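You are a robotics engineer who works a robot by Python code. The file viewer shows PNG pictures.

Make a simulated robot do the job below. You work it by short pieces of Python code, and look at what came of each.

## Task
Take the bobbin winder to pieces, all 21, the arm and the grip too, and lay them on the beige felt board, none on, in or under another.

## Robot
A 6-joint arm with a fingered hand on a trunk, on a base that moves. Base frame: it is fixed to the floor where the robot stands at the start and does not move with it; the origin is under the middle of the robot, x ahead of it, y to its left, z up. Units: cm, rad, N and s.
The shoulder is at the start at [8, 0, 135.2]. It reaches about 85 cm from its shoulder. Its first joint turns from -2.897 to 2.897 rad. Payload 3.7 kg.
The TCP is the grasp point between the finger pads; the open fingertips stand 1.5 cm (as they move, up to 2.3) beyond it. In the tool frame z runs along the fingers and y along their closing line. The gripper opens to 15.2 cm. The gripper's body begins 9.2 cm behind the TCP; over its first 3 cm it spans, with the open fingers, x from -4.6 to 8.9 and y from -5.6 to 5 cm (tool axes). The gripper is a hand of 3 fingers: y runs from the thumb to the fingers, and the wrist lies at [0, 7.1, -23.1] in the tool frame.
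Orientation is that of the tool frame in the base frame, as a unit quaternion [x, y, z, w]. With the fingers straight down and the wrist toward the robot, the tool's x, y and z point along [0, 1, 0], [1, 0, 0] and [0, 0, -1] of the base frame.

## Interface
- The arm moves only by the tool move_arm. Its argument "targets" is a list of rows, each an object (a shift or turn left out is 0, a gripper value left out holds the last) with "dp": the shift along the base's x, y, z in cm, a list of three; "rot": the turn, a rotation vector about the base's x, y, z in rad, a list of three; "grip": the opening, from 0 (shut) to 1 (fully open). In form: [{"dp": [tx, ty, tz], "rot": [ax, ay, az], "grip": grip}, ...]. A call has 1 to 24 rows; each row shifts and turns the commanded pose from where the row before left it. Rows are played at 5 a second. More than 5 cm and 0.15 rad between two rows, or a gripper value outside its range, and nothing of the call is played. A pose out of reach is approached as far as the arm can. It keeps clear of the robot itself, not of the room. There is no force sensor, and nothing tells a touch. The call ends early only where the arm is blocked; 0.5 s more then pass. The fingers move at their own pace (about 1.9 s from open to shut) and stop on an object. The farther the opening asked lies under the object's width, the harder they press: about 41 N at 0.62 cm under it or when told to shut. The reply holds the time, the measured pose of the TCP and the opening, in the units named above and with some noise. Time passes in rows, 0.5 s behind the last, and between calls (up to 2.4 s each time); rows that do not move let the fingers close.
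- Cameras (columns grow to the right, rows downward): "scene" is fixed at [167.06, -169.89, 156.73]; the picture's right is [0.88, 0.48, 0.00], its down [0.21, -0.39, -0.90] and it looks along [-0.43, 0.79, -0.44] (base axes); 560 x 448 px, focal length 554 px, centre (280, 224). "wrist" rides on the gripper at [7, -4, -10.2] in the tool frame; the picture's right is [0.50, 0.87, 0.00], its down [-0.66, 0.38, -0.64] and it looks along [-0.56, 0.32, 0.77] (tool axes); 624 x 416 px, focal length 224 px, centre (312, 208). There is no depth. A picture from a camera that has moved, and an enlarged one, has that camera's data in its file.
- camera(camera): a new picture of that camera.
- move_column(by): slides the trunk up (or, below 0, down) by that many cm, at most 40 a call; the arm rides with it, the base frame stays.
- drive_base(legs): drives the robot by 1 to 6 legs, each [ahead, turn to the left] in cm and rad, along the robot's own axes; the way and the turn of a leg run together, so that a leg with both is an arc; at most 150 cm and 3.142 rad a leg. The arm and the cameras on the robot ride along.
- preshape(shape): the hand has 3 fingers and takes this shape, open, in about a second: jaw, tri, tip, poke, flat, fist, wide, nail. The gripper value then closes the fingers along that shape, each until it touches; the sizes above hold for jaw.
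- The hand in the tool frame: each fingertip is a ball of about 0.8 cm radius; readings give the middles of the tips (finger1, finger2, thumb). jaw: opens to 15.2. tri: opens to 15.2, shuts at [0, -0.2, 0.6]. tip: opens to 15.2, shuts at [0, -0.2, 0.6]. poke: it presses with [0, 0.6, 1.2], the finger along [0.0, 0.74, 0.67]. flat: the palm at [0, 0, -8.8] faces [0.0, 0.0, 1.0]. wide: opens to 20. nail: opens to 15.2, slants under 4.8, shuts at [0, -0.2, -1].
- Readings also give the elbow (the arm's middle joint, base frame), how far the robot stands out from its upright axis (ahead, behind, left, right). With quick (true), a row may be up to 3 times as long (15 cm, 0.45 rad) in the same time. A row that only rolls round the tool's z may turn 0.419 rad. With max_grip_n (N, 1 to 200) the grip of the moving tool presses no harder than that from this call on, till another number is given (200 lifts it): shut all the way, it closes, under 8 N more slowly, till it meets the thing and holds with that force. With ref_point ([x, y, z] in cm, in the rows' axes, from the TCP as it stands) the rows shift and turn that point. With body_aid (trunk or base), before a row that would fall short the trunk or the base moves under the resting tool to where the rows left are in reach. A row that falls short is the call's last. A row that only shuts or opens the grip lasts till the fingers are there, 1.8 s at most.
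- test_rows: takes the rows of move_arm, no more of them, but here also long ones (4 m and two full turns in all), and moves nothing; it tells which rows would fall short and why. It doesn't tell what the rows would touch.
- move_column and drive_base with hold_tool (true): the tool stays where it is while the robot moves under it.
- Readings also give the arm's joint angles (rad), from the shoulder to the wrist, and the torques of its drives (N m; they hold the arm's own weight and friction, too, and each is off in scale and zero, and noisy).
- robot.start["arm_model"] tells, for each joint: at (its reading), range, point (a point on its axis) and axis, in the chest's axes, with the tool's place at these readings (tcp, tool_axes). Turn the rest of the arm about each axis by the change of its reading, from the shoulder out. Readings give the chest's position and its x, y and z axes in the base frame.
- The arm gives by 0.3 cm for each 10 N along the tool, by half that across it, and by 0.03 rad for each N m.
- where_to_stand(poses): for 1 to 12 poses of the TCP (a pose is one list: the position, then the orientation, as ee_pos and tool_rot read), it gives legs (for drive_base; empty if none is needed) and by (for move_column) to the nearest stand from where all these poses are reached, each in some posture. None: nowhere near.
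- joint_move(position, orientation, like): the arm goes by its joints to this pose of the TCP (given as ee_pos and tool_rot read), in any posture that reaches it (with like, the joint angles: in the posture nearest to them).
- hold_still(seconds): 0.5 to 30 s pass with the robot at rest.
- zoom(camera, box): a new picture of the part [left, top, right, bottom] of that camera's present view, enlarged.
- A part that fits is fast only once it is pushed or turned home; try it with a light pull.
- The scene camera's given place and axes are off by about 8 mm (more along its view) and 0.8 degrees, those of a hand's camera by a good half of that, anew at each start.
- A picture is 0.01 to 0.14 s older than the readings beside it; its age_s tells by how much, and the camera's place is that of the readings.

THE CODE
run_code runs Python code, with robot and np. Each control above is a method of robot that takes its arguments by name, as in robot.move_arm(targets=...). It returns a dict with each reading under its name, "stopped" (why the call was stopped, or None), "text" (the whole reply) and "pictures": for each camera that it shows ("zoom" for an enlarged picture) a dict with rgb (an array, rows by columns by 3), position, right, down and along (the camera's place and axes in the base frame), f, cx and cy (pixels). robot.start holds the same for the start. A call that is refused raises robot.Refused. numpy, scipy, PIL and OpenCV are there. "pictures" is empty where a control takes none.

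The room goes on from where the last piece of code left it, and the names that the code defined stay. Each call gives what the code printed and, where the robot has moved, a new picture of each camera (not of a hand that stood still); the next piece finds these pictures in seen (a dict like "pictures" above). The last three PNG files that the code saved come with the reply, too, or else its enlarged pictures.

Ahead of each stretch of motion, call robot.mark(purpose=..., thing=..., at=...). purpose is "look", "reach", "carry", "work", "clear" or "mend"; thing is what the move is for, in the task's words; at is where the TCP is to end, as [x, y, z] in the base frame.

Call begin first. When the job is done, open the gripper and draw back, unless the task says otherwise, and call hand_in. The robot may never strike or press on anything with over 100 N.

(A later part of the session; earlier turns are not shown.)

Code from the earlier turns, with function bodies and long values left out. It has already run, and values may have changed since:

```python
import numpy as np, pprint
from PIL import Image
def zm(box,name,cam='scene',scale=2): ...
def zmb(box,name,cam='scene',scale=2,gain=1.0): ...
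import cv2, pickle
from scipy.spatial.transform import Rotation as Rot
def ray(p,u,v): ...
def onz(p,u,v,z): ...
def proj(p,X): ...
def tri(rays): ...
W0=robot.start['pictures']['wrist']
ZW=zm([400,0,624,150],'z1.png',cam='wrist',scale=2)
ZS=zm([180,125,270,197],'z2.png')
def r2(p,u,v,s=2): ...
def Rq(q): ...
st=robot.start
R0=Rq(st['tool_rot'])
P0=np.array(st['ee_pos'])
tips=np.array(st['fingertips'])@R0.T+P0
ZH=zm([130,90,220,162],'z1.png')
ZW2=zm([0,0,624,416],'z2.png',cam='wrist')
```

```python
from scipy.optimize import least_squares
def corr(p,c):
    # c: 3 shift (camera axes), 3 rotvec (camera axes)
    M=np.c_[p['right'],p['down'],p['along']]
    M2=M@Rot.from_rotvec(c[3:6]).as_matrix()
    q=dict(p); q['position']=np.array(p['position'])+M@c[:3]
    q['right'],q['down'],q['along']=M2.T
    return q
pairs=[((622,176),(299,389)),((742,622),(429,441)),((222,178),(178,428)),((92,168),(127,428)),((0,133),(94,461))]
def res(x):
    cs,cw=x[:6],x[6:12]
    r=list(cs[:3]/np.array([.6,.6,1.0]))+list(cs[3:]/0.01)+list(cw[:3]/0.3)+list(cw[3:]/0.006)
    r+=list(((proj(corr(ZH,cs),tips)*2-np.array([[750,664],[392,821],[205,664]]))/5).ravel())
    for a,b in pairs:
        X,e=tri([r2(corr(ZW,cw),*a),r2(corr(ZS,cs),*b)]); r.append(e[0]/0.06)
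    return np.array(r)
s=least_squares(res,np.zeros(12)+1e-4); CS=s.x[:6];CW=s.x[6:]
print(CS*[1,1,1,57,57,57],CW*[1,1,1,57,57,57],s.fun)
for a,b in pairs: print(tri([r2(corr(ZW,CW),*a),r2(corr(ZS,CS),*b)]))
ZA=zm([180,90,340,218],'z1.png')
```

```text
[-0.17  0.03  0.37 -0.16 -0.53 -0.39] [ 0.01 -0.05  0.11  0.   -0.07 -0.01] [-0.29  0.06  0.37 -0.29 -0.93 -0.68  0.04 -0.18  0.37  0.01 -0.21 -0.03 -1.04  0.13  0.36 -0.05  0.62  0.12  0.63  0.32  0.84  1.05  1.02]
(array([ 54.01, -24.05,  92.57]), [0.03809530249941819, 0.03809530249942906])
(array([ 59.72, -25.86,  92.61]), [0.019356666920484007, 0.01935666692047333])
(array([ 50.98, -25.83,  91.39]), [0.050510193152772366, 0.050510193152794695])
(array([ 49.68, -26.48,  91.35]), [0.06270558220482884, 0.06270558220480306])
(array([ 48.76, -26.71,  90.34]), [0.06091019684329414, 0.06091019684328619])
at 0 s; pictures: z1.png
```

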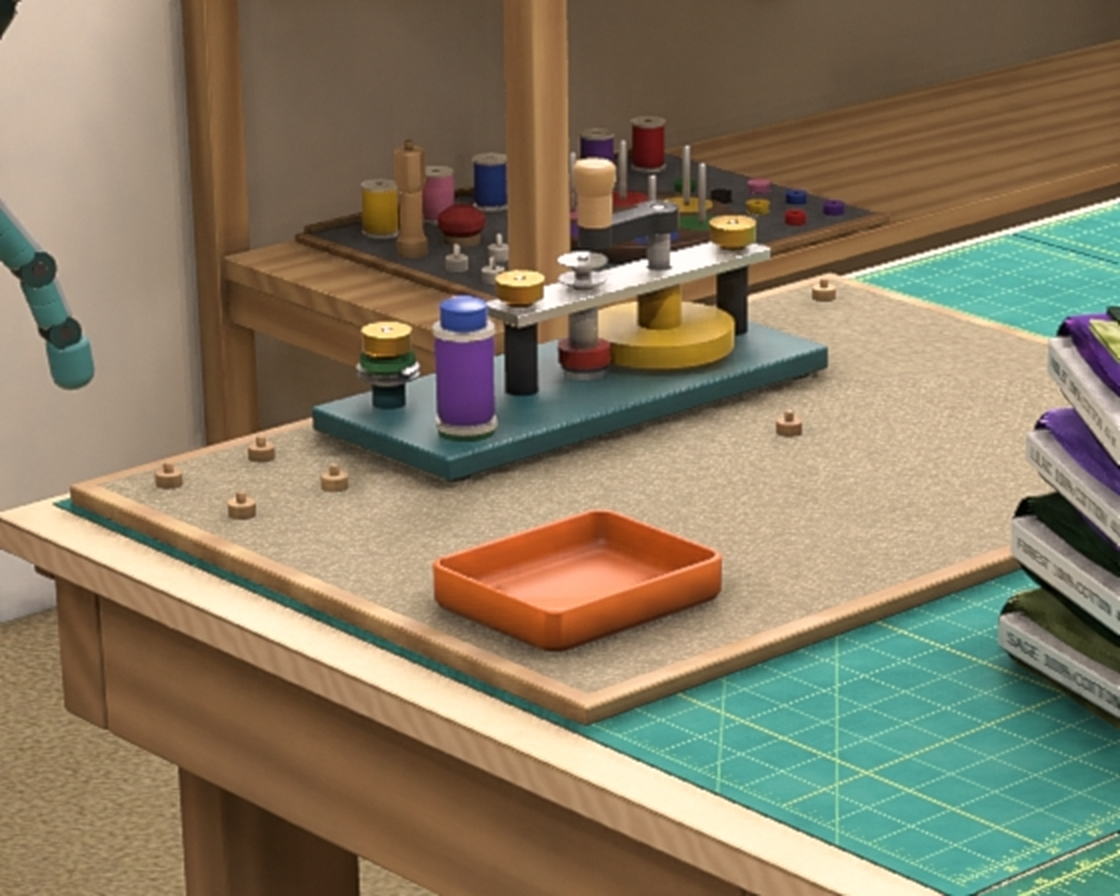

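```python
ZAc=corr(ZA,CS)
zf=91.3
def oz(p,u,v,z,s=2): return onz(p,u/s,v/s,z)
for n,u,v,z in [('board c1',72,487,zf),('board c2',588,703,zf),('board c3',838,277,zf),('edge far',1050,337,zf),('edge near',1010,548,zf),
  ('pegA',168,466,92.6),('pegB',241,495,92.6),('pegC',261,439,92.6),('pegD',334,467,92.6),('pegE',789,412,92.6),('pegF',824,280,92.6),
  ('tray',556,648,zf),('tray',435,603,zf),('tray',721,590,zf),
  ('base1',313,409,zf+1.6),('base2',452,459,zf+1.6),('base3',828,349,zf+1.6),
  ('tension',389,401,zf+1.6),('spool',467,430,zf+1.6),('pill1',522,389,zf+1.6),('spindle',584,372,zf+1.6),('pill2',733,329,zf+1.6),
  ('bolts',1000,640,zf),('bolts top',1075,315,zf+16)]:
    print(n,oz(ZAc,u,v,z))
print(st['arm_model'])
```

```text
board c1 [ 49.73 -26.41  91.3 ]
board c2 [ 86.17 -37.29  91.3 ]
board c3 [65.93 24.4  91.3 ]
edge far [81.44 20.13 91.3 ]
edge near [ 93.81 -10.96  91.3 ]
pegA [ 54.27 -24.46  92.6 ]
pegB [ 59.85 -26.1   92.6 ]
pegC [ 55.88 -18.84  92.6 ]
pegD [ 61.45 -20.5   92.6 ]
pegE [76.89 -1.87 92.6 ]
pegF [67.53 19.62 92.6 ]
tray [ 81.66 -32.57  91.3 ]
tray [ 73.96 -30.65  91.3 ]
tray [ 84.56 -22.65  91.3 ]
base1 [ 55.98 -14.39  92.9 ]
base2 [ 66.32 -17.32  92.9 ]
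base3 [74.13  7.61 92.9 ]
tension [ 58.63 -11.38  92.9 ]
spool [ 64.59 -13.24  92.9 ]
pill1 [63.53 -6.31 92.9 ]
spindle [64.86 -2.28 92.9 ]
pill2 [68.    8.17 92.9 ]
bolts [ 98.48 -21.81  91.3 ]
bolts top [101.99 -23.1  107.3 ]
{'at': [0.65502, 1.25838, 0.0, 0.20577, -0.4475, -2.0101, -0.73321], 'range': [[-2.86234, 2.86234], [-1.15192, 2.16421], [0.0, 0.0], [0.03491, 2.56563], [-2.86234, 2.86234], [-2.00713, 0.95993], [-3.00197, 3.00197]], 'point': [[7.99, 0.02, 9.83], [8.0, 0.02, 0.01], [15.72, -5.92, -3.14], [34.61, -20.42, -7.14], [40.91, -25.27, -11.52], [54.95, -36.05, -13.41], [50.45, -36.05, -18.77]], 'axis': [[0.0, -0.0001, -1.0], [-0.6092, -0.793, 0.0001], [0.0, 0.0, 0.0], [-0.6092, -0.793, 0.0001], [0.7885, -0.6058, -0.1063], [-0.5127, -0.7429, 0.4303], [-0.6427, -0.0002, -0.7661]], 'slides': [False, False, False, False, False, False, False], 'tcp': [47.88, -36.06, -36.47], 'tool_axes': [[0.0, 1.0, -0.0002], [1.0, 0.0, 0.0001], [0.0001, -0.0002, -1.0]]}
at 0 s; pictures: none, as the robot has not moved
```

```python
AM=st['arm_model']
Q0=np.array(AM['at']); PT=np.array(AM['point']); AX=np.array(AM['axis']); RNG=np.array(AM['range'])
IDX=[0,1,3,4,5,6]
def fk(q,full=False):
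    R=np.eye(3);t=np.zeros(3);pts=[];axs=[]
    for i in IDX:
        a=AX[i]/np.linalg.norm(AX[i])
        pts.append(R@PT[i]+t);axs.append(R@a)
        Ri=Rot.from_rotvec(a*(q[i]-Q0[i])).as_matrix()
        t=t+R@(PT[i]-Ri@PT[i]);R=R@Ri
    p=R@np.array(AM['tcp'])+t; Rt=R@np.array(AM['tool_axes']).T
    return (p,Rt,np.array(pts),np.array(axs)) if full else (p,Rt)
def ik(p,R,q0,n=60):
    q=np.array(q0,float)
    for it in range(n):
        pc,Rc,pts,axs=fk(q,True)
        e=np.r_[p-pc,20*Rot.from_matrix(R@Rc.T).as_rotvec()]
        if np.linalg.norm(e)<0.01: break
        J=np.vstack([np.cross(axs,pc-pts).T,20*axs.T])
        dq=np.linalg.solve(J.T@J+0.5*np.eye(6),J.T@e)
        dq*=min(1,0.3/np.abs(dq).max())
        q[IDX]+=dq
    ok=np.linalg.norm(e)<0.05
    m=np.min(np.minimum(q-RNG[:,0],RNG[:,1]-q)[IDX])
    return q,ok,m
def Rdown(yaw):
    return Rot.from_rotvec([0,0,yaw]).as_matrix()@np.array([[0,1,0],[1,0,0],[0,0,-1.]]).T
O=np.array([49.73,-26.41]); ang=np.arctan2(-37.29+26.41,86.17-49.73); print(np.degrees(ang))
E1=np.array([np.cos(ang),np.sin(ang)]);E2=np.array([-E1[1],E1[0]])
def B(a,b,z): return np.r_[O+a*E1+b*E2,z]
def toB(p): return np.array([(p[:2]-O)@E1,(p[:2]-O)@E2])
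# yaw scan for a few stands
def scan(p,chest,head=0):
    Rh=Rot.from_rotvec([0,0,head]).as_matrix()
    out={}
    for sgn in(-1,1):
        q=Q0.copy()
        q,ok,m=ik(Rh.T@(p-chest),Rh.T@Rdown(0),q,200)
        for d in range(0,361,15):
            q,ok,m=ik(Rh.T@(p-chest),Rh.T@Rdown(np.radians(sgn*d)),q)
            out[sgn*d]=(q.copy(),ok,m)
    return out
for cx_,cz in[(0,135.2),(18,135.2),(18,147),(24,147)]:
    o=scan(np.array([63.5,-6.3,98]),np.array([cx_,0,cz]))
    print(cx_,cz)
    for d in range(-270,271,30): print('  ',d,o[d][0],o[d][1],round(o[d][2],2))
```

```text
-16.62420446895284
0 135.2
   -270 [-0.01  0.92  0.    0.92 -0.72 -1.79  4.55] True -1.54
   -240 [ 0.    0.79  0.    1.2  -0.59 -1.59  4.05] True -1.05
   -210 [ 0.06  0.71  0.    1.37 -0.3  -1.44  3.55] True -0.55
   -180 [ 0.13  0.69  0.    1.4   0.08 -1.4   3.03] True -0.03
   -150 [ 0.2   0.73  0.    1.31  0.44 -1.49  2.51] True 0.49
   -120 [ 0.23  0.84  0.    1.1   0.67 -1.67  2.02] True 0.33
   -90 [ 0.24  1.01  0.    0.74  0.71 -1.86  1.5 ] True 0.15
   -60 [ 0.21  1.15  0.    0.44  0.55 -2.02  0.97] False -0.01
   -30 [ 0.16  1.16  0.    0.44  0.27 -2.22  0.45] False -0.21
   0 [ 0.1   1.16  0.    0.44 -0.08 -2.26 -0.12] False -0.26
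   30 [ 0.05  1.15  0.    0.44 -0.4  -2.15 -0.68] False -0.14
   60 [ 0.    1.21  0.    0.29 -0.62 -1.84 -1.11] True 0.17
   90 [-0.01  0.92  0.    0.92 -0.72 -1.79 -1.74] True 0.22
   120 [ 0.    0.79  0.    1.2  -0.59 -1.59 -2.23] True 0.42
   150 [ 0.06  0.71  0.    1.37 -0.3  -1.44 -2.73] True 0.27
   180 [ 0.13  0.69  0.    1.4   0.08 -1.4  -3.26] True -0.25
   210 [ 0.2   0.73  0.    1.31  0.44 -1.49 -3.77] True -0.77
   240 [ 0.23  0.84  0.    1.1   0.67 -1.67 -4.26] True -1.26
   270 [ 0.24  1.01  0.    0.74  0.71 -1.86 -4.78] True -1.78
18 135.2
   -270 [-0.02  1.82  0.   -1.48  5.1  -0.77 -0.49] True -2.24
   -240 [ 0.01  1.83  0.   -1.63  4.43 -0.62 -0.31] True -1.66
   -210 [ 0.09  1.83  0.   -1.72  3.64 -0.6  -0.08] True -1.76
   -180 [ 0.2   1.83  0.   -1.74  2.91 -0.6   0.04] True -1.77
   -150 [ 0.3   1.83  0.   -1.67  2.14 -0.6   0.22] True -1.7
   -120 [ 0.35  1.82  0.   -1.54  1.4  -0.7   0.45] True -1.57
   -90 [ 0.34  1.8   0.   -1.38  0.87 -0.91  0.5 ] True -1.42
   -60 [ 0.29  1.77  0.   -1.24  0.51 -1.13  0.39] True -1.28
   -30 [ 0.22  1.75  0.   -1.15  0.2  -1.28  0.17] True -1.19
   0 [ 0.14  1.74  0.   -1.14 -0.09 -1.3  -0.08] True -1.17
   30 [ 0.06  1.76  0.   -1.2  -0.39 -1.2  -0.32] True -1.24
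   60 [ 0.    1.79  0.   -1.33 -0.73 -0.99 -0.48] True -1.36
   90 [-0.02  1.82  0.   -1.48 -1.18 -0.77 -0.49] True -1.52
   120 [ 0.01  1.83  0.   -1.63 -1.85 -0.62 -0.31] True -1.66
   150 [ 0.09  1.83  0.   -1.72 -2.64 -0.6  -0.08] True -1.76
   180 [ 0.2   1.83  0.   -1.74 -3.37 -0.6   0.03] True -1.77
   210 [ 0.3   1.83  0.   -1.67 -4.14 -0.6   0.22] True -1.7
   240 [ 0.35  1.82  0.   -1.54 -4.88 -0.7   0.45] True -2.02
   270 [ 0.34  1.8   0.   -1.38 -5.41 -0.91  0.5 ] True -2.55
18 147
   -270 [-0.02  1.48  0.   -1.22  5.02 -0.74 -0.38] True -2.16
   -240 [ 0.01  1.48  0.   -1.36  4.32 -0.64 -0.17] True -1.46
   -210 [ 0.09  1.48  0.   -1.45  3.59 -0.67 -0.02] True -1.49
   -180 [ 0.2   1.48  0.   -1.47  2.93 -0.69  0.  ] True -1.5
   -150 [ 0.3   1.48  0.   -1.4   2.24 -0.65  0.1 ] True -1.44
   -120 [ 0.35  1.48  0.   -1.28  1.5  -0.69  0.32] True -1.31
   -90 [ 0.34  1.46  0.   -1.12  0.92 -0.87  0.43] True -1.16
   -60 [ 0.29  1.44  0.   -0.98  0.52 -1.08  0.36] True -1.01
   -30 [ 0.22  1.42  0.   -0.88  0.2  -1.22  0.16] True -0.91
   0 [ 0.14  1.41  0.   -0.86 -0.1  -1.25 -0.08] True -0.9
   30 [ 0.06  1.43  0.   -0.93 -0.4  -1.14 -0.3 ] True -0.97
   60 [ 0.    1.46  0.   -1.07 -0.76 -0.94 -0.42] True -1.1
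   90 [-0.02  1.48  0.   -1.22 -1.26 -0.74 -0.38] True -1.26
   120 [ 0.01  1.48  0.   -1.36 -1.96 -0.64 -0.17] True -1.4
   150 [ 0.09  1.48  0.   -1.45 -2.69 -0.67 -0.02] True -1.49
   180 [ 0.2   1.48  0.   -1.47 -3.35 -0.69  0.  ] True -1.5
   210 [ 0.3   1.48  0.   -1.4  -4.05 -0.65  0.1 ] True -1.44
   240 [ 0.35  1.48  0.   -1.28 -4.79 -0.69  0.32] True -1.92
   270 [ 0.34  1.46  0.   -1.12 -5.36 -0.87  0.43] True -2.5
24 147
   -270 [-0.02  1.48  0.   -1.45  4.77 -0.7  -0.04] True -1.91
   -240 [ 0.01  1.46  0.   -1.57  4.08 -0.76  0.14] True -1.6
   -210 [ 0.11  1.44  0.   -1.64  3.48 -0.89  0.11] True -1.68
   -180 [ 0.25  1.44  0.   -1.65  2.94 -0.91 -0.07] True -1.69
   -150 [ 0.37  1.45  0.   -1.59  2.36 -0.79 -0.15] True -1.63
   -120 [ 0.42  1.47  0.   -1.48  1.68 -0.7  -0.01] True -1.52
   -90 [ 0.4   1.48  0.   -1.35  1.04 -0.76  0.18] True -1.39
   -60 [ 0.34  1.48  0.   -1.23  0.56 -0.89  0.2 ] True -1.27
   -30 [ 0.26  1.47  0.   -1.16  0.2  -1.    0.1 ] True -1.2
   0 [ 0.16  1.47  0.   -1.15 -0.12 -1.01 -0.06] True -1.19
   30 [ 0.07  1.48  0.   -1.21 -0.47 -0.93 -0.18] True -1.25
   60 [ 0.01  1.48  0.   -1.32 -0.91 -0.79 -0.2 ] True -1.36
   90 [-0.02  1.48  0.   -1.45 -1.51 -0.7  -0.04] True -1.49
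   120 [ 0.01  1.46  0.   -1.57 -2.2  -0.76  0.14] True -1.6
   150 [ 0.11  1.44  0.   -1.64 -2.8  -0.89  0.11] True -1.68
   180 [ 0.25  1.44  0.   -1.65 -3.35 -0.91 -0.07] True -1.69
   210 [ 0.37  1.45  0.   -1.59 -3.92 -0.79 -0.15] True -1.63
   240 [ 0.42  1.47  0.   -1.48 -4.6  -0.7  -0.01] True -1.74
   270 [ 0.4   1.48  0.   -1.35 -5.25 -0.76  0.18] True -2.38
at 0 s; pictures: none, as the robot has not moved
```

```python
def solve(p,R,chest,head=0,yaw=None):
    Rh=Rot.from_rotvec([0,0,head]).as_matrix()
    if yaw is None: yaw=np.arctan2(R[1,1],R[0,1])
    pl=Rh.T@(p-chest)
    q=np.array([-np.arctan2(pl[1],pl[0]-8),0.6,0,1.5,0,-1.5,-(yaw-head)])
    return ik(pl,Rh.T@R,q,100)
for cx_,cy_,cz in [(12,-3,135.2),(18,-5,135.2),(18,-5,142),(22,-6,140)]:
    print('stand',cx_,cy_,cz)
    for nm,p in [('tension',[58.6,-11.4,96]),('n1',[63.5,-6.3,98]),('n2',[68,8,98]),('n2hi',[68,8,112]),('far',B(28,35,92)),('far2',B(20,10,92)),('far3',B(30,46,92))]:
        print('  ',nm.ljust(8),' '.join(('%5.2f'%m if ok else '  -  ') for q,ok,m in [solve(np.array(p,float),Rdown(np.radians(d)),np.array([cx_,cy_,cz]),0,np.radians(d)) for d in range(-165,166,15)]))
print('           '+' '.join('%5d'%d for d in range(-165,166,15)))
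```

```text
stand 12 -3 135.2
   tension   0.26  0.20  0.10 -0.01 -0.14 -0.27 -0.40 -0.53 -0.65 -0.74 -0.78 -0.76 -0.68 -0.57 -0.45 -0.32 -0.18 -0.06  0.06  0.17  0.26  0.12 -0.10
   n1        0.14  0.25  0.17  0.07 -0.05 -0.17 -0.30 -0.43 -0.55 -0.65 -0.71 -0.72 -0.68 -0.59 -0.48 -0.35 -0.23 -0.10  0.02  0.13  0.22  0.23  0.02
   n2       -0.11  0.13  0.36  0.29  0.19  0.08 -0.04 -0.16 -0.27 -0.37 -0.44 -0.48 -0.49 -0.47 -0.42 -0.34 -0.24 -0.13 -0.01  0.11  0.22  0.32  0.29
   n2hi     -0.12  0.04  0.02 -0.02 -0.08 -0.16 -0.26 -0.37 -0.49 -0.61 -0.72 -0.81 -0.83 -0.79 -0.70 -0.58 -0.46 -0.34 -0.23 -0.14 -0.06 -0.01  0.03
   far        -     -     -     -     -     -     -     -     -     -     -     -     -     -     -     -     -     -     -     -     -     -     -  
   far2      0.55  0.58  0.47  0.38  0.32   -     -     -     -     -     -     -     -     -     -    0.32  0.36  0.45  0.55  0.61  0.34  0.05 -0.25
   far3       -     -     -     -     -     -     -     -     -     -     -     -     -     -     -     -     -     -     -     -     -     -     -  
stand 18 -5 135.2
   tension   0.21  0.13  0.03 -0.09 -0.21 -0.34 -0.48 -0.61 -0.74 -0.85 -0.92 -0.90 -0.80 -0.68 -0.55 -0.41 -0.28 -0.15 -0.03  0.08  0.18  0.13 -0.08
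   n1        0.09  0.16  0.09 -0.01 -0.12 -0.25 -0.38 -0.51 -0.64 -0.76 -0.86 -0.89 -0.84 -0.73 -0.61 -0.47 -0.34 -0.21 -0.09  0.02  0.11  0.18  0.04
   n2       -0.17  0.05  0.26  0.21  0.12  0.01 -0.11 -0.24 -0.37 -0.49 -0.60 -0.68 -0.71 -0.69 -0.62 -0.52 -0.40 -0.28 -0.15 -0.02  0.09  0.19  0.27
   n2hi     -0.16 -0.10 -0.11 -0.14 -0.18 -0.24 -0.33 -0.43 -0.55 -0.68 -0.81 -0.95 -1.05 -0.99 -0.85 -0.72 -0.58 -0.46 -0.36 -0.27 -0.20 -0.15 -0.12
   far       0.11  0.44  0.66  0.36   -     -     -     -     -     -     -     -     -     -     -     -     -     -     -     -    0.55  0.61  0.28
   far2      0.50  0.42  0.30  0.18  0.06 -0.06 -0.15 -0.22 -0.25 -0.27 -0.27 -0.26 -0.23 -0.17 -0.08  0.03  0.15  0.28  0.40  0.50  0.29  0.02 -0.25
   far3       -     -     -     -     -     -     -     -     -     -     -     -     -     -     -     -     -     -     -     -     -     -     -  
stand 18 -5 142
   tension   0.33  0.37  0.24  0.10 -0.05 -0.19 -0.33 -0.46 -0.57 -0.65 -0.70 -0.68 -0.62 -0.52 -0.40 -0.26 -0.12  0.02  0.17  0.30  0.43  0.21 -0.07
   n1        0.15  0.40  0.30  0.17  0.04 -0.10 -0.24 -0.37 -0.49 -0.59 -0.66 -0.68 -0.65 -0.57 -0.46 -0.34 -0.20 -0.06  0.07  0.21  0.33  0.33  0.08
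   n2       -0.18  0.09  0.34  0.41  0.30  0.17  0.04 -0.09 -0.22 -0.33 -0.42 -0.48 -0.50 -0.49 -0.44 -0.36 -0.25 -0.13 -0.00  0.13  0.26  0.38  0.42
   n2hi     -0.16  0.01  0.07  0.02 -0.05 -0.14 -0.24 -0.36 -0.48 -0.61 -0.74 -0.85 -0.90 -0.87 -0.77 -0.65 -0.52 -0.39 -0.27 -0.16 -0.07  0.00  0.06
   far       0.19  0.20   -     -     -     -     -     -     -     -     -     -     -     -     -     -     -     -     -     -     -     -    0.40
   far2      0.60  0.61  0.49  0.36  0.25  0.16  0.11   -     -     -     -     -     -    0.11  0.14  0.23  0.34  0.46  0.59  0.65  0.37  0.05 -0.27
   far3       -     -     -     -     -     -     -     -     -     -     -     -     -     -     -     -     -     -     -     -     -     -     -  
stand 22 -6 140
   tension   0.23  0.27  0.15  0.01 -0.14 -0.28 -0.42 -0.55 -0.67 -0.77 -0.83 -0.81 -0.73 -0.62 -0.50 -0.36 -0.22 -0.07  0.07  0.21  0.25  0.20 -0.06
   n1        0.11  0.30  0.20  0.08 -0.05 -0.18 -0.32 -0.46 -0.59 -0.70 -0.79 -0.83 -0.79 -0.70 -0.58 -0.45 -0.31 -0.17 -0.04  0.09  0.21  0.31  0.09
   n2       -0.23  0.02  0.26  0.32  0.21  0.09 -0.04 -0.17 -0.31 -0.43 -0.54 -0.63 -0.67 -0.66 -0.60 -0.51 -0.39 -0.27 -0.13  0.00  0.13  0.25  0.35
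   n2hi     -0.19 -0.05 -0.06 -0.09 -0.15 -0.22 -0.30 -0.41 -0.53 -0.65 -0.79 -0.93 -1.05 -1.02 -0.88 -0.75 -0.61 -0.49 -0.37 -0.27 -0.19 -0.13 -0.08
   far       0.09  0.42  0.74  0.73  0.47   -     -     -     -     -     -     -     -     -     -     -     -     -     -    0.58  0.78  0.64  0.32
   far2      0.55  0.48  0.35  0.21  0.08 -0.04 -0.15 -0.23 -0.28 -0.31 -0.31 -0.29 -0.23 -0.16 -0.06  0.06  0.19  0.33  0.46  0.58  0.31  0.03 -0.27
   far3       -     -     -     -     -     -     -     -     -     -     -     -     -     -     -     -     -     -     -     -     -     -     -  
            -165  -150  -135  -120  -105   -90   -75   -60   -45   -30   -15     0    15    30    45    60    75    90   105   120   135   150   165
at 0 s; pictures: none, as the robot has not moved
```

```python
for n,p in [('tension',[58.63,-11.38]),('spool',[64.59,-13.24]),('p1',[63.53,-6.31]),('sp',[64.86,-2.28]),('p2',[68,8.17]),('E',[76.89,-1.87]),('F',[67.53,19.62]),('D',[61.45,-20.5]),('t1',[81.66,-32.57]),('t2',[73.96,-30.65]),('t3',[84.56,-22.65])]:
    print(n,toB(np.array(p)))
YAW=ang-np.radians(120)
print(np.degrees(YAW))
need=[B(4.2,17,95),B(4.2,17,104),B(10.4,17,93),B(10.4,17,107),B(7.5,23,95),B(7.5,23,107),B(7.5,33,108),B(7.5,38,107),B(7.5,38,95)]
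def okmap(chest,head,yaw):
    s=''
    for a in range(15,36,3):
        s+='%3d '%a
        for b in range(3,52,4):
            ms=[solve(B(a,b,z),Rdown(yaw),chest,head,yaw) for z in(91.5,)]
            s+=('%5.2f'%min(m[2] for m in ms) if all(m[1] for m in ms) else '  -  ')
        s+='\n'
    return s
for c,h in [([18,0,140],0),([22,0,140],0),([22,0,144],0),([24,2,142],0),([22,0,137],0)]:
    c=np.array(c,float)
    print(c,h,'dist to table edge',round((np.array([47,-28.5])-c[:2])@E1,1),[round(solve(p,Rdown(YAW),c,h,YAW)[2],2) for p in need])
    print(okmap(c,h,YAW))
```

```text
tension [ 4.23 16.95]
spool [10.47 16.87]
p1 [ 7.47 23.21]
sp [ 7.59 27.45]
p2 [ 7.61 38.36]
E [19.   31.28]
F [ 3.89 49.2 ]
D [9.54 9.02]
t1 [32.36  3.23]
t2 [24.43  2.87]
t3 [32.3  13.57]
-136.62420446895283
[ 18.   0. 140.] 0 dist to table edge 35.9 [np.float64(0.16), np.float64(-0.09), np.float64(0.3), np.float64(-0.07), np.float64(0.28), np.float64(-0.06), np.float64(0.02), np.float64(0.11), np.float64(0.43)]
 15  0.31 0.32 0.35 0.39 0.43 0.48 0.53 0.58 0.64 0.57 0.51 0.46 0.41
 18  0.39 0.40 0.42 0.45 0.49 0.53 0.58 0.63 0.69 0.62 0.57 0.52 0.48
 21  0.50 0.49 0.50 0.52 0.55 0.59 0.64 0.69 0.74 0.69 0.64 0.61 0.47
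 24  0.20 0.61 0.60 0.62 0.64 0.68 0.72 0.78 0.81 0.74 0.57  -    -  
 27   -    -    -   0.45 0.56 0.60 0.60 0.55 0.41  -    -    -    -  
 30   -    -    -    -    -    -    -    -    -    -    -    -    -  
 33   -    -    -    -    -    -    -    -    -    -    -    -    -  

[ 22.   0. 140.] 0 dist to table edge 32.1 [np.float64(0.11), np.float64(-0.15), np.float64(0.23), np.float64(-0.14), np.float64(0.23), np.float64(-0.13), np.float64(-0.05), np.float64(0.04), np.float64(0.41)]
 15  0.22 0.24 0.27 0.31 0.36 0.41 0.46 0.52 0.57 0.54 0.47 0.40 0.34
 18  0.29 0.30 0.33 0.36 0.40 0.45 0.50 0.55 0.61 0.58 0.51 0.46 0.40
 21  0.37 0.37 0.39 0.42 0.46 0.50 0.55 0.60 0.66 0.63 0.57 0.52 0.47
 24  0.47 0.46 0.47 0.49 0.52 0.56 0.61 0.66 0.72 0.68 0.63 0.59 0.56
 27  0.37 0.58 0.57 0.58 0.60 0.64 0.68 0.74 0.80 0.76 0.72 0.53  -  
 30   -    -   0.34 0.57 0.66 0.71 0.71 0.69 0.61 0.47  -    -    -  
 33   -    -    -    -    -    -    -    -    -    -    -    -    -  

[ 22.   0. 144.] 0 dist to table edge 32.1 [np.float64(0.22), np.float64(-0.04), np.float64(0.34), np.float64(-0.04), np.float64(0.35), np.float64(-0.01), np.float64(0.08), np.float64(0.17), np.float64(0.47)]
 15  0.33 0.35 0.38 0.42 0.47 0.53 0.58 0.64 0.68 0.60 0.53 0.46 0.40
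 18  0.40 0.41 0.44 0.47 0.52 0.57 0.62 0.68 0.72 0.65 0.58 0.52 0.47
 21  0.49 0.49 0.51 0.54 0.57 0.62 0.67 0.72 0.77 0.70 0.64 0.59 0.55
 24  0.53 0.59 0.59 0.61 0.64 0.68 0.73 0.79 0.83 0.77 0.72 0.63  -  
 27   -    -   0.54 0.68 0.74 0.78 0.81 0.78 0.72 0.61 0.38  -    -  
 30   -    -    -    -    -   0.30 0.33  -    -    -    -    -    -  
 33   -    -    -    -    -    -    -    -    -    -    -    -    -  

[ 24.   2. 142.] 0 dist to table edge 30.8 [np.float64(0.11), np.float64(-0.15), np.float64(0.24), np.float64(-0.13), np.float64(0.24), np.float64(-0.12), np.float64(-0.03), np.float64(0.06), np.float64(0.48)]
 15  0.23 0.25 0.28 0.32 0.36 0.42 0.47 0.53 0.59 0.60 0.52 0.45 0.38
 18  0.31 0.31 0.34 0.37 0.41 0.46 0.51 0.56 0.62 0.64 0.57 0.50 0.44
 21  0.39 0.39 0.40 0.43 0.46 0.51 0.55 0.61 0.66 0.68 0.61 0.55 0.50
 24  0.50 0.48 0.48 0.50 0.53 0.56 0.61 0.66 0.71 0.73 0.67 0.62 0.58
 27   -   0.56 0.58 0.59 0.61 0.64 0.68 0.73 0.79 0.80 0.75 0.70 0.45
 30   -    -    -   0.52 0.66 0.72 0.75 0.75 0.70 0.62 0.45  -    -  
 33   -    -    -    -    -    -    -    -    -    -    -    -    -  

[ 22.   0. 137.] 0 dist to table edge 32.1 [np.float64(0.02), np.float64(-0.23), np.float64(0.15), np.float64(-0.21), np.float64(0.14), np.float64(-0.21), np.float64(-0.15), np.float64(-0.05), np.float64(0.35)]
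 15  0.14 0.16 0.19 0.23 0.27 0.32 0.37 0.43 0.48 0.49 0.43 0.37 0.31
 18  0.21 0.22 0.25 0.28 0.32 0.37 0.41 0.47 0.52 0.53 0.47 0.42 0.37
 21  0.28 0.29 0.31 0.34 0.37 0.42 0.46 0.51 0.57 0.58 0.52 0.47 0.43
 24  0.37 0.37 0.38 0.41 0.44 0.48 0.52 0.57 0.62 0.63 0.58 0.53 0.50
 27  0.50 0.48 0.47 0.49 0.52 0.55 0.59 0.64 0.70 0.69 0.65 0.62 0.44
 30   -   0.37 0.61 0.60 0.62 0.65 0.69 0.74 0.78 0.68 0.51  -    -  
 33   -    -    -    -   0.29 0.43 0.44 0.37  -    -    -    -    -
at 0 s; pictures: none, as the robot has not moved
```

```python
LOG=[]   # wrist pictures with the tool pose
def keep(r,tag=''):
    if 'wrist' in r.get('pictures',{}):
        LOG.append(dict(p=r['pictures']['wrist'],pos=np.array(r['ee_pos']),R=Rq(r['tool_rot']),tips=np.array(r['fingertips']),tag=tag))
keep(st,'start')
def show(r):
    R=Rq(r['tool_rot']); yaw=np.degrees(np.arctan2(R[1,1],R[0,1]))
    print('t',r['t'],'pos',r['ee_pos'],'B',toB(np.array(r['ee_pos'])),'yaw %.1f'%yaw,'zaxis',np.round(R[:,2],3).tolist(),'w',r['width'],'stopped',r['stopped'])
    print('   tips',r['fingertips'],'q',r['joint angles'],'chest',r['chest position'])
    print('   tau',r['joint torques'])
robot.mark(purpose='reach',thing='bobbin winder',at=[69.9,-36.1,106.8])
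r=robot.move_column(by=8); show(r)
r=robot.drive_base(legs=[[22,0]]); show(r); print(r['text'])
```

```text
t 1.5 pos [47.8, -36.18, 106.62] B [ 0.95 -9.91] yaw -0.1 zaxis [0.0, 0.0, -1.0] w 15.21 stopped None
   tips [[7.27, 4.16, 0.58], [-7.17, 4.23, 0.63], [0.02, -8.39, 0.58]] q [0.656, 1.26, 0.0, 0.202, -0.447, -2.009, -0.733] chest [-0.05, -0.03, 143.12]
   tau [0.76, 18.41, 0.54, 4.36, -0.18, -0.33, 0.05]
t 3.8 pos [69.54, -36.06, 106.74] B [21.74 -3.58] yaw -0.1 zaxis [0.0, 0.0, -1.0] w 15.21 stopped None
   tips [[7.27, 4.16, 0.58], [-7.17, 4.23, 0.63], [0.02, -8.39, 0.58]] q [0.654, 1.262, 0.0, 0.202, -0.447, -2.011, -0.733] chest [21.64, -0.06, 143.16]
   tau [0.74, 18.15, 0.47, 4.81, -0.22, -0.3, 0.07]
t: 3.8
ee_pos: [69.54, -36.06, 106.74]
tool_rot: [0.708, 0.707, 0.0, 0.0]
width: 15.21
shape: jaw
fingertips: [[7.27, 4.16, 0.58], [-7.17, 4.23, 0.63], [0.02, -8.39, 0.58]]
joint angles: [0.654, 1.262, 0.0, 0.202, -0.447, -2.011, -0.733]
joint torques: [0.74, 18.15, 0.47, 4.81, -0.22, -0.3, 0.07]
elbow: [56.57, -20.73, 135.9]
trunk travel left (down, up): [-79.2, 4.8]
robot x, y, heading: [21.46, -0.31, 0.001]
stands out: [61.2, 26.8, 30.4, 44.6]
chest position: [21.64, -0.06, 143.16]
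chest axes: [[1.0, 0.0001, -0.0004], [-0.0001, 1.0, 0.0002], [0.0004, -0.0002, 1.0]]
at 4 s; pictures: scene, wrist
```

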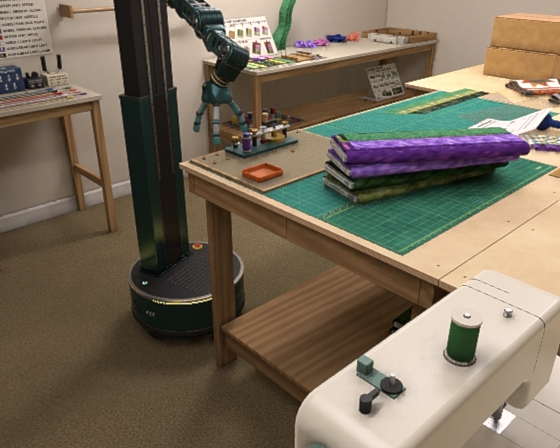

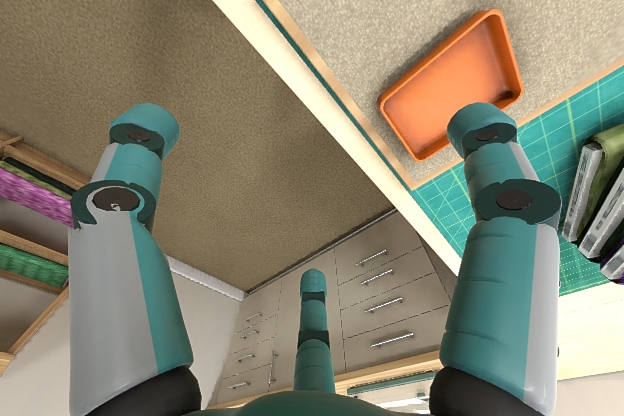

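```python
def hires(cam='wrist',n=3,box=None,tag='',log=True):
    r0=robot.camera(camera=cam); p0=r0['pictures'][cam]
    H,W=p0['rgb'].shape[:2]
    out=np.zeros((H*n,W*n,3),np.uint8); rs=[r0]
    for i in range(n):
        for j in range(n):
            r=robot.zoom(camera=cam,box=[j*W/n,i*H/n,(j+1)*W/n,(i+1)*H/n]); z=r['pictures']['zoom']; rs.append(r)
            s=p0['f']*n/z['f']
            # pixel-edge coordinates: U=(u-cx)*s+cx0*n
            tx=p0['cx']*n-z['cx']*s; ty=p0['cy']*n-z['cy']*s
            M=np.array([[s,0,tx+0.5*s-0.5],[0,s,ty+0.5*s-0.5]])
            w=cv2.warpAffine(z['rgb'],M,(W*n,H*n),flags=cv2.INTER_LINEAR,borderMode=cv2.BORDER_REPLICATE)
            out[i*H:(i+1)*H,j*W:(j+1)*W]=w[i*H:(i+1)*H,j*W:(j+1)*W]
    zs=[r['pictures'].get('zoom') or r['pictures'][cam] for r in rs]
    p=dict(rgb=out,f=p0['f']*n,cx=p0['cx']*n,cy=p0['cy']*n)
    p['position']=np.mean([z['position'] for z in zs],0)
    M=np.mean([np.c_[z['right'],z['down'],z['along']] for z in zs],0); U,_,Vt=np.linalg.svd(M); M=U@Vt
    p['right'],p['down'],p['along']=M.T
    if 'ee_pos' in r0:
        p['pos']=np.mean([r['ee_pos'] for r in rs],0); p['R']=Rot.from_quat([r['tool_rot'] for r in rs]).mean().as_matrix()
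        p['tips']=np.mean([r['fingertips'] for r in rs],0)
        p['sd']=np.std([r['ee_pos'] for r in rs],0)
        p['tau']=np.mean([r['joint torques'] for r in rs],0); p['tausd']=np.std([r['joint torques'] for r in rs],0)
    p['tag']=tag
    if log and cam=='wrist': HL.append(p)
    return p
HL=[]
p=hires(tag='afterdrive'); print({k:v for k,v in p.items() if k!='rgb'})
Image.fromarray(p['rgb']).save('h.png')
CH=np.array(r['chest position'])
def checkpath(P,Y,chest=None):
    chest=CH if chest is None else chest
    return [ (round(m,2) if ok else None) for q,ok,m in [solve(np.array(p,float),Rdown(y),chest,0,y) for p,y in zip(P,Y)]]
p0=np.array([69.54,-36.08,106.72]); p1=B(20,12,108)
n=18; P=[];Y=[]
w0=p0+Rdown(0)@[0,7.1,-23.1]; w1=p1+Rdown(YAW)@[0,7.1,-23.1]
print(w0,w1)
for i in range(1,n+1):
    s=i/n; y=YAW*s; sw=s**2
    P.append(w0+(w1-w0)*sw-Rdown(y)@[0,7.1,-23.1]);Y.append(y)
print(np.array(P)); print([None if m is None else float(m) for m in checkpath(P,Y)])
```

```text
{'f': 670.5, 'cx': 936.0, 'cy': 624.0, 'position': array([ 65.45, -29.3 , 117.  ]), 'right': array([ 0.87,  0.5 , -0.  ]), 'down': array([ 0.38, -0.66,  0.64]), 'along': array([ 0.32, -0.56, -0.77]), 'tag': 'afterdrive'}
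[ 76.64 -36.08 129.82] [ 67.17 -25.51 131.1 ]
[[ 69.57 -35.11 106.72]
 [ 69.67 -34.09 106.74]
 [ 69.83 -33.04 106.76]
 [ 70.05 -31.97 106.78]
 [ 70.31 -30.9  106.82]
 [ 70.61 -29.84 106.86]
 [ 70.95 -28.8  106.91]
 [ 71.3  -27.8  106.97]
 [ 71.65 -26.84 107.04]
 [ 71.99 -25.93 107.12]
 [ 72.3  -25.08 107.2 ]
 [ 72.56 -24.28 107.29]
 [ 72.77 -23.55 107.39]
 [ 72.9  -22.87 107.49]
 [ 72.93 -22.25 107.61]
 [ 72.86 -21.67 107.73]
 [ 72.66 -21.14 107.86]
 [ 72.33 -20.63 108.  ]]
[-0.12, -0.2, -0.28, -0.34, -0.39, -0.42, -0.43, -0.43, -0.4, -0.37, -0.32, -0.27, -0.21, -0.15, -0.1, -0.04, 0.01, 0.06]
at 4 s; pictures: h.png
```

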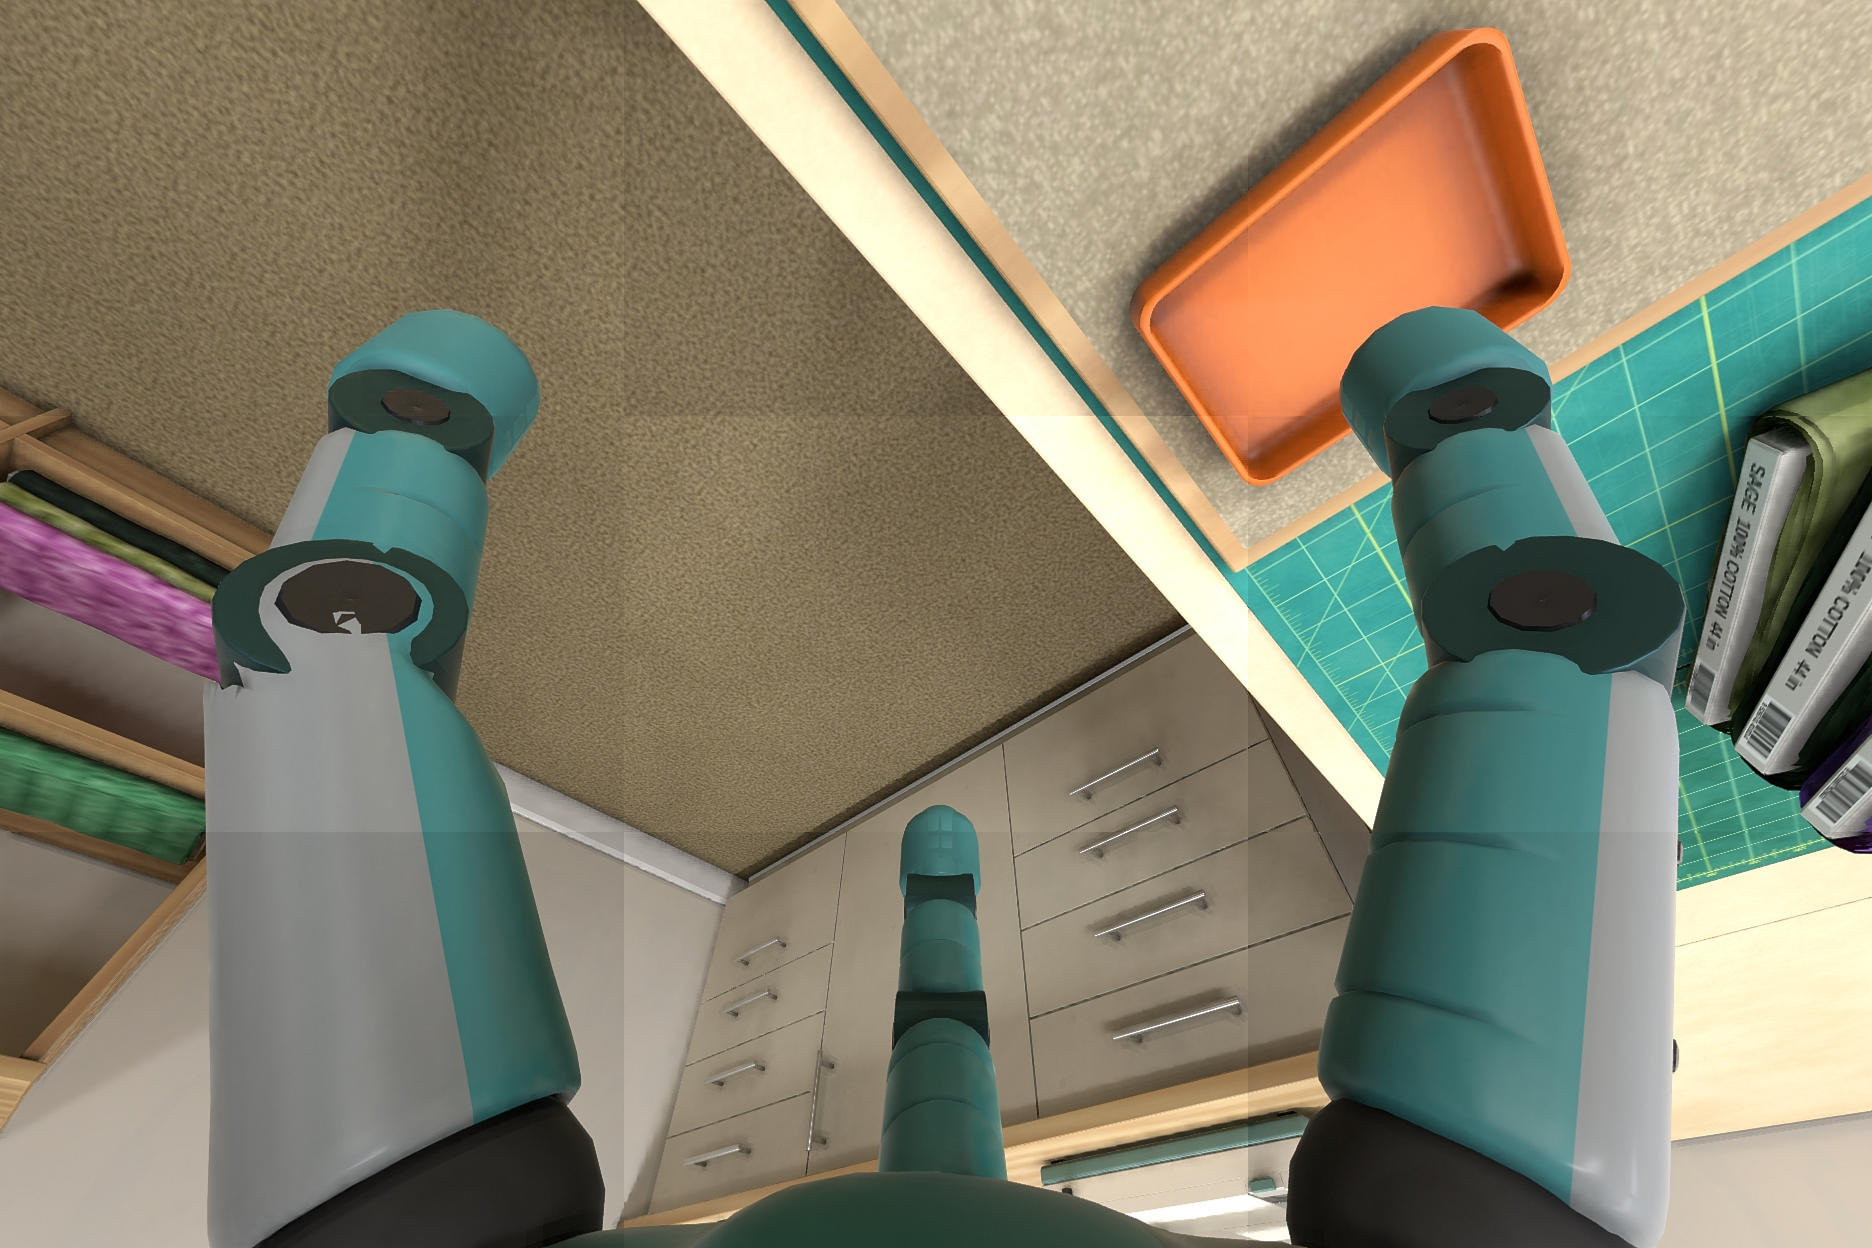

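```python
CMD=dict(p=np.array([69.54,-36.08,106.72]),R=Rq(r['tool_rot']),g=1.0)
def rows_from(P,Rs,G):
    rows=[];p=CMD['p'];R=CMD['R']
    for a,b,g in zip(P,Rs,G):
        rows.append(dict(dp=[float(x) for x in (np.array(a)-p)],rot=[float(x) for x in Rot.from_matrix(b@R.T).as_rotvec()],grip=float(np.clip(g,0,1))))
        p=np.array(a,float);R=b
    return rows
qa=np.array(r['joint angles']); qa[5]=-2.0
p1=B(19,19,108.5)
qb,ok,m=solve(p1,Rdown(YAW),CH,0,YAW); print(qb,ok,m)
n=22;P=[];Rs=[]
pa,Ra=fk(qa); off=CMD['p']-(pa+CH)
for i in range(1,n+1):
    s=i/n; s=0.75*s+0.25*(3*s*s-2*s**3)
    pp,RR=fk(qa+(qb-qa)*s); P.append(pp+CH+off*(1-s)); Rs.append(RR)
G=[max(0.3,1-0.1*i) for i in range(1,n+1)]
rows=rows_from(P,Rs,G)
for a,b,w in zip(P,Rs,rows): print(a,b[:,2],round(np.linalg.norm(w['dp']),2),round(np.linalg.norm(w['rot']),3))
t=robot.test_rows(targets=rows); print(t['text'])
```

```text
[ 0.45  0.57  0.    1.76  0.7  -1.93  2.32] True 0.07419764529565098
[ 70.95 -36.49 106.39] [ 0.06 -0.06 -1.  ] 1.51 0.112
[ 72.36 -36.88 106.14] [ 0.1  -0.12 -0.99] 1.48 0.118
[ 73.7  -37.22 106.  ] [ 0.14 -0.18 -0.97] 1.4 0.124
[ 74.95 -37.48 105.95] [ 0.18 -0.25 -0.95] 1.28 0.129
[ 76.06 -37.63 105.99] [ 0.2  -0.3  -0.93] 1.12 0.134
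[ 77.   -37.64 106.1 ] [ 0.22 -0.36 -0.91] 0.95 0.137
[ 77.76 -37.47 106.25] [ 0.22 -0.41 -0.89] 0.79 0.139
[ 78.32 -37.12 106.41] [ 0.22 -0.45 -0.87] 0.69 0.14
[ 78.69 -36.54 106.57] [ 0.21 -0.48 -0.85] 0.7 0.14
[ 78.88 -35.74 106.71] [ 0.19 -0.5  -0.84] 0.83 0.139
[ 78.9  -34.71 106.81] [ 0.17 -0.51 -0.84] 1.04 0.138
[ 78.79 -33.44 106.88] [ 0.14 -0.51 -0.85] 1.27 0.135
[ 78.55 -31.95 106.92] [ 0.12 -0.49 -0.86] 1.51 0.132
[ 78.21 -30.26 106.95] [ 0.09 -0.46 -0.88] 1.72 0.129
[ 77.79 -28.4  106.98] [ 0.07 -0.42 -0.9 ] 1.91 0.125
[ 77.3  -26.39 107.04] [ 0.06 -0.38 -0.92] 2.07 0.12
[ 76.76 -24.27 107.14] [ 0.04 -0.32 -0.95] 2.19 0.115
[ 76.15 -22.09 107.29] [ 0.03 -0.26 -0.97] 2.26 0.109
[ 75.51 -19.9  107.5 ] [ 0.02 -0.2  -0.98] 2.3 0.103
[ 74.82 -17.73 107.78] [ 0.01 -0.13 -0.99] 2.29 0.096
[ 74.1  -15.63 108.12] [ 0.01 -0.06 -1.  ] 2.24 0.089
[ 73.37 -13.64 108.5 ] [-0. -0. -1.] 2.15 0.082
would fall short: row 5, 7, 8, 9, 10, 11, 12, 13, 14, 15, 16, 17, 18, 19, 20, 21, 22 (row 5: joint 3 at its end (1 is at the shoulder); short by 1.0 cm and 0.14 rad; another posture of the arm reaches the last pose; with body_aid the robot looks for a place from which the rows are in reach)
fingertips at the last pose, as now bent (base frame): [[75.3, -21.8, 108.0], [65.2, -11.2, 107.9], [79.4, -7.8, 108.0]]
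at 4 s; pictures: scene, wrist
```

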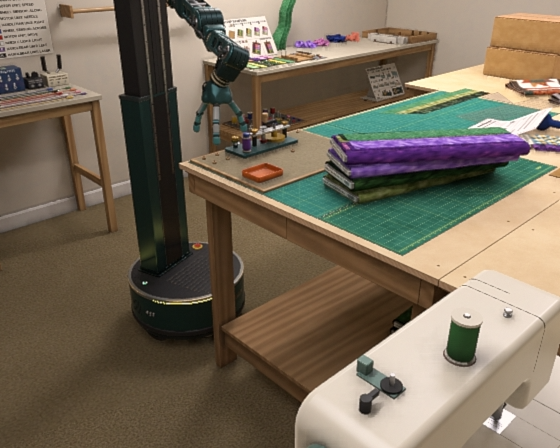

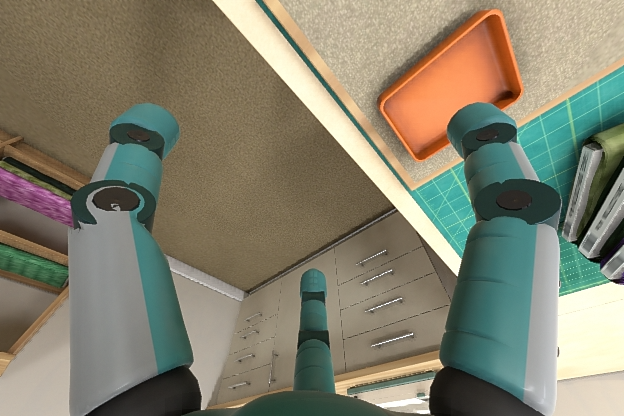

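```python
def jpath(qa,qb,n,lead=2,b6=0.2):
    P=[];Rs=[];pa,Ra=fk(qa); off=CMD['p']-(pa+CH)
    for i in range(1,n+1):
        s=i/n; sl=1-(1-s)**lead
        q=qa+(qb-qa)*s
        q[[1,3]]=(qa+(qb-qa)*sl)[[1,3]]
        q[5]+=b6*np.sin(np.pi*s)
        pp,RR=fk(q); P.append(pp+CH+off*(1-s)); Rs.append(RR)
    return P,Rs
for lead,b6,n in[(1,0.15,22),(1.5,0.1,23),(2,0.15,24)]:
    P,Rs=jpath(qa,qb,n,lead,b6)
    G=[max(0.3,1-0.1*i) for i in range(1,n+1)]
    rows=rows_from(P,Rs,G)
    print(lead,b6,max(np.linalg.norm(w['dp']) for w in rows),max(np.linalg.norm(w['rot']) for w in rows),np.min(P,0),np.max(P,0))
    print(robot.test_rows(targets=rows)['text'])
```

```text
1 0.15 2.9622234397936444 0.15201146669640128 [ 71.71 -39.08 105.97] [ 81.75 -13.64 108.5 ]
every row is in reach
fingertips at the last pose, as now bent (base frame): [[75.3, -21.8, 107.9], [65.3, -11.2, 107.9], [79.4, -7.8, 107.9]]
1.5 0.1 2.5133610349717 0.15670245847013406 [ 71.81 -39.15 105.97] [ 80.98 -13.64 108.99]
every row is in reach
fingertips at the last pose, as now bent (base frame): [[75.3, -21.8, 107.9], [65.3, -11.2, 107.9], [79.4, -7.9, 107.9]]
2 0.15 2.918432100130451 0.16863572529351167 [ 72.13 -39.91 105.95] [ 81.63 -13.64 110.82]
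every row is in reach
fingertips at the last pose, as now bent (base frame): [[75.3, -21.8, 107.9], [65.3, -11.2, 107.9], [79.4, -7.8, 107.9]]
at 4 s; pictures: scene, wrist
```

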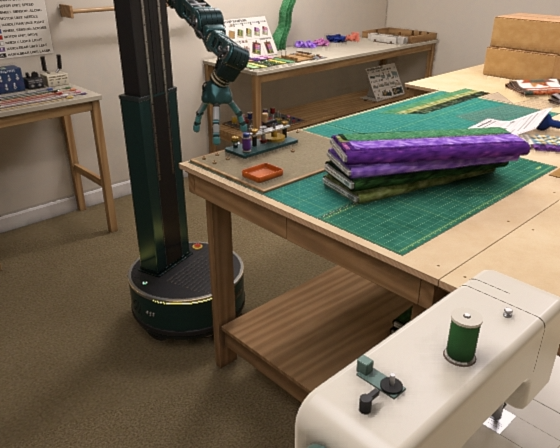

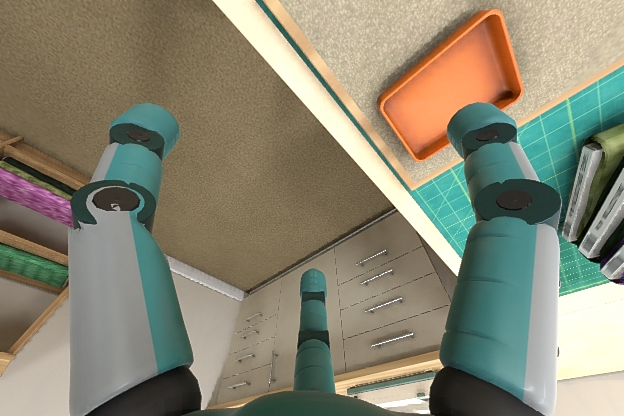

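```python
def play(P,Rs,G,**kw):
    global LAST,CH
    rows=rows_from(P,Rs,G)
    r=robot.move_arm(targets=rows,**kw)
    CMD.update(p=np.array(P[-1],float),R=Rs[-1],g=G[-1]); LAST=r; CH=np.array(r['chest position'])
    e=np.array(r['ee_pos'])-CMD['p']
    if r['stopped'] or np.linalg.norm(e)>0.6: print('!!',r['text'])
    return r
def snap(tag,n=3):
    p=hires(n=n,tag=tag); p['pos']=np.array(LAST['ee_pos']); p['R']=Rq(LAST['tool_rot']); p['tips']=np.array(LAST['fingertips']); p['cmd']=CMD['p'].copy(); p['cmdR']=CMD['R'].copy()
    return p
HL[0].update(pos=np.array(r['ee_pos']),R=Rq(r['tool_rot']),tips=np.array(r['fingertips']))
P,Rs=jpath(qa,qb,23,1,0.15); G=[max(0.3,1-0.1*i) for i in range(1,24)]
robot.mark(purpose='reach',thing='grip',at=[float(x) for x in p1])
r=play(P,Rs,G); show(r)
p=snap('v1'); Image.fromarray(p['rgb']).save('h.png')
print(p['R'].T@(p['position']-p['pos']), p['R'].T@np.c_[p['right'],p['down'],p['along']])
```

```text
t 8.9 pos [73.21, -13.54, 108.38] B [18.82 19.05] yaw -136.4 zaxis [-0.001, -0.002, -1.0] w 4.57 stopped None
   tips [[2.66, 1.44, 0.62], [-2.75, 1.47, 0.53], [-0.04, -3.04, 0.56]] q [0.443, 0.565, 0.0, 1.761, 0.696, -1.936, 2.325] chest [21.62, -0.03, 143.05]
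   tau [0.93, 13.06, 0.47, 4.49, 0.48, 0.31, 0.03]
[  7.09  -4.07 -10.35] [[ 0.5  -0.66 -0.56]
 [ 0.87  0.38  0.32]
 [-0.   -0.64  0.77]]
at 9 s; pictures: scene, wrist, h.png
```

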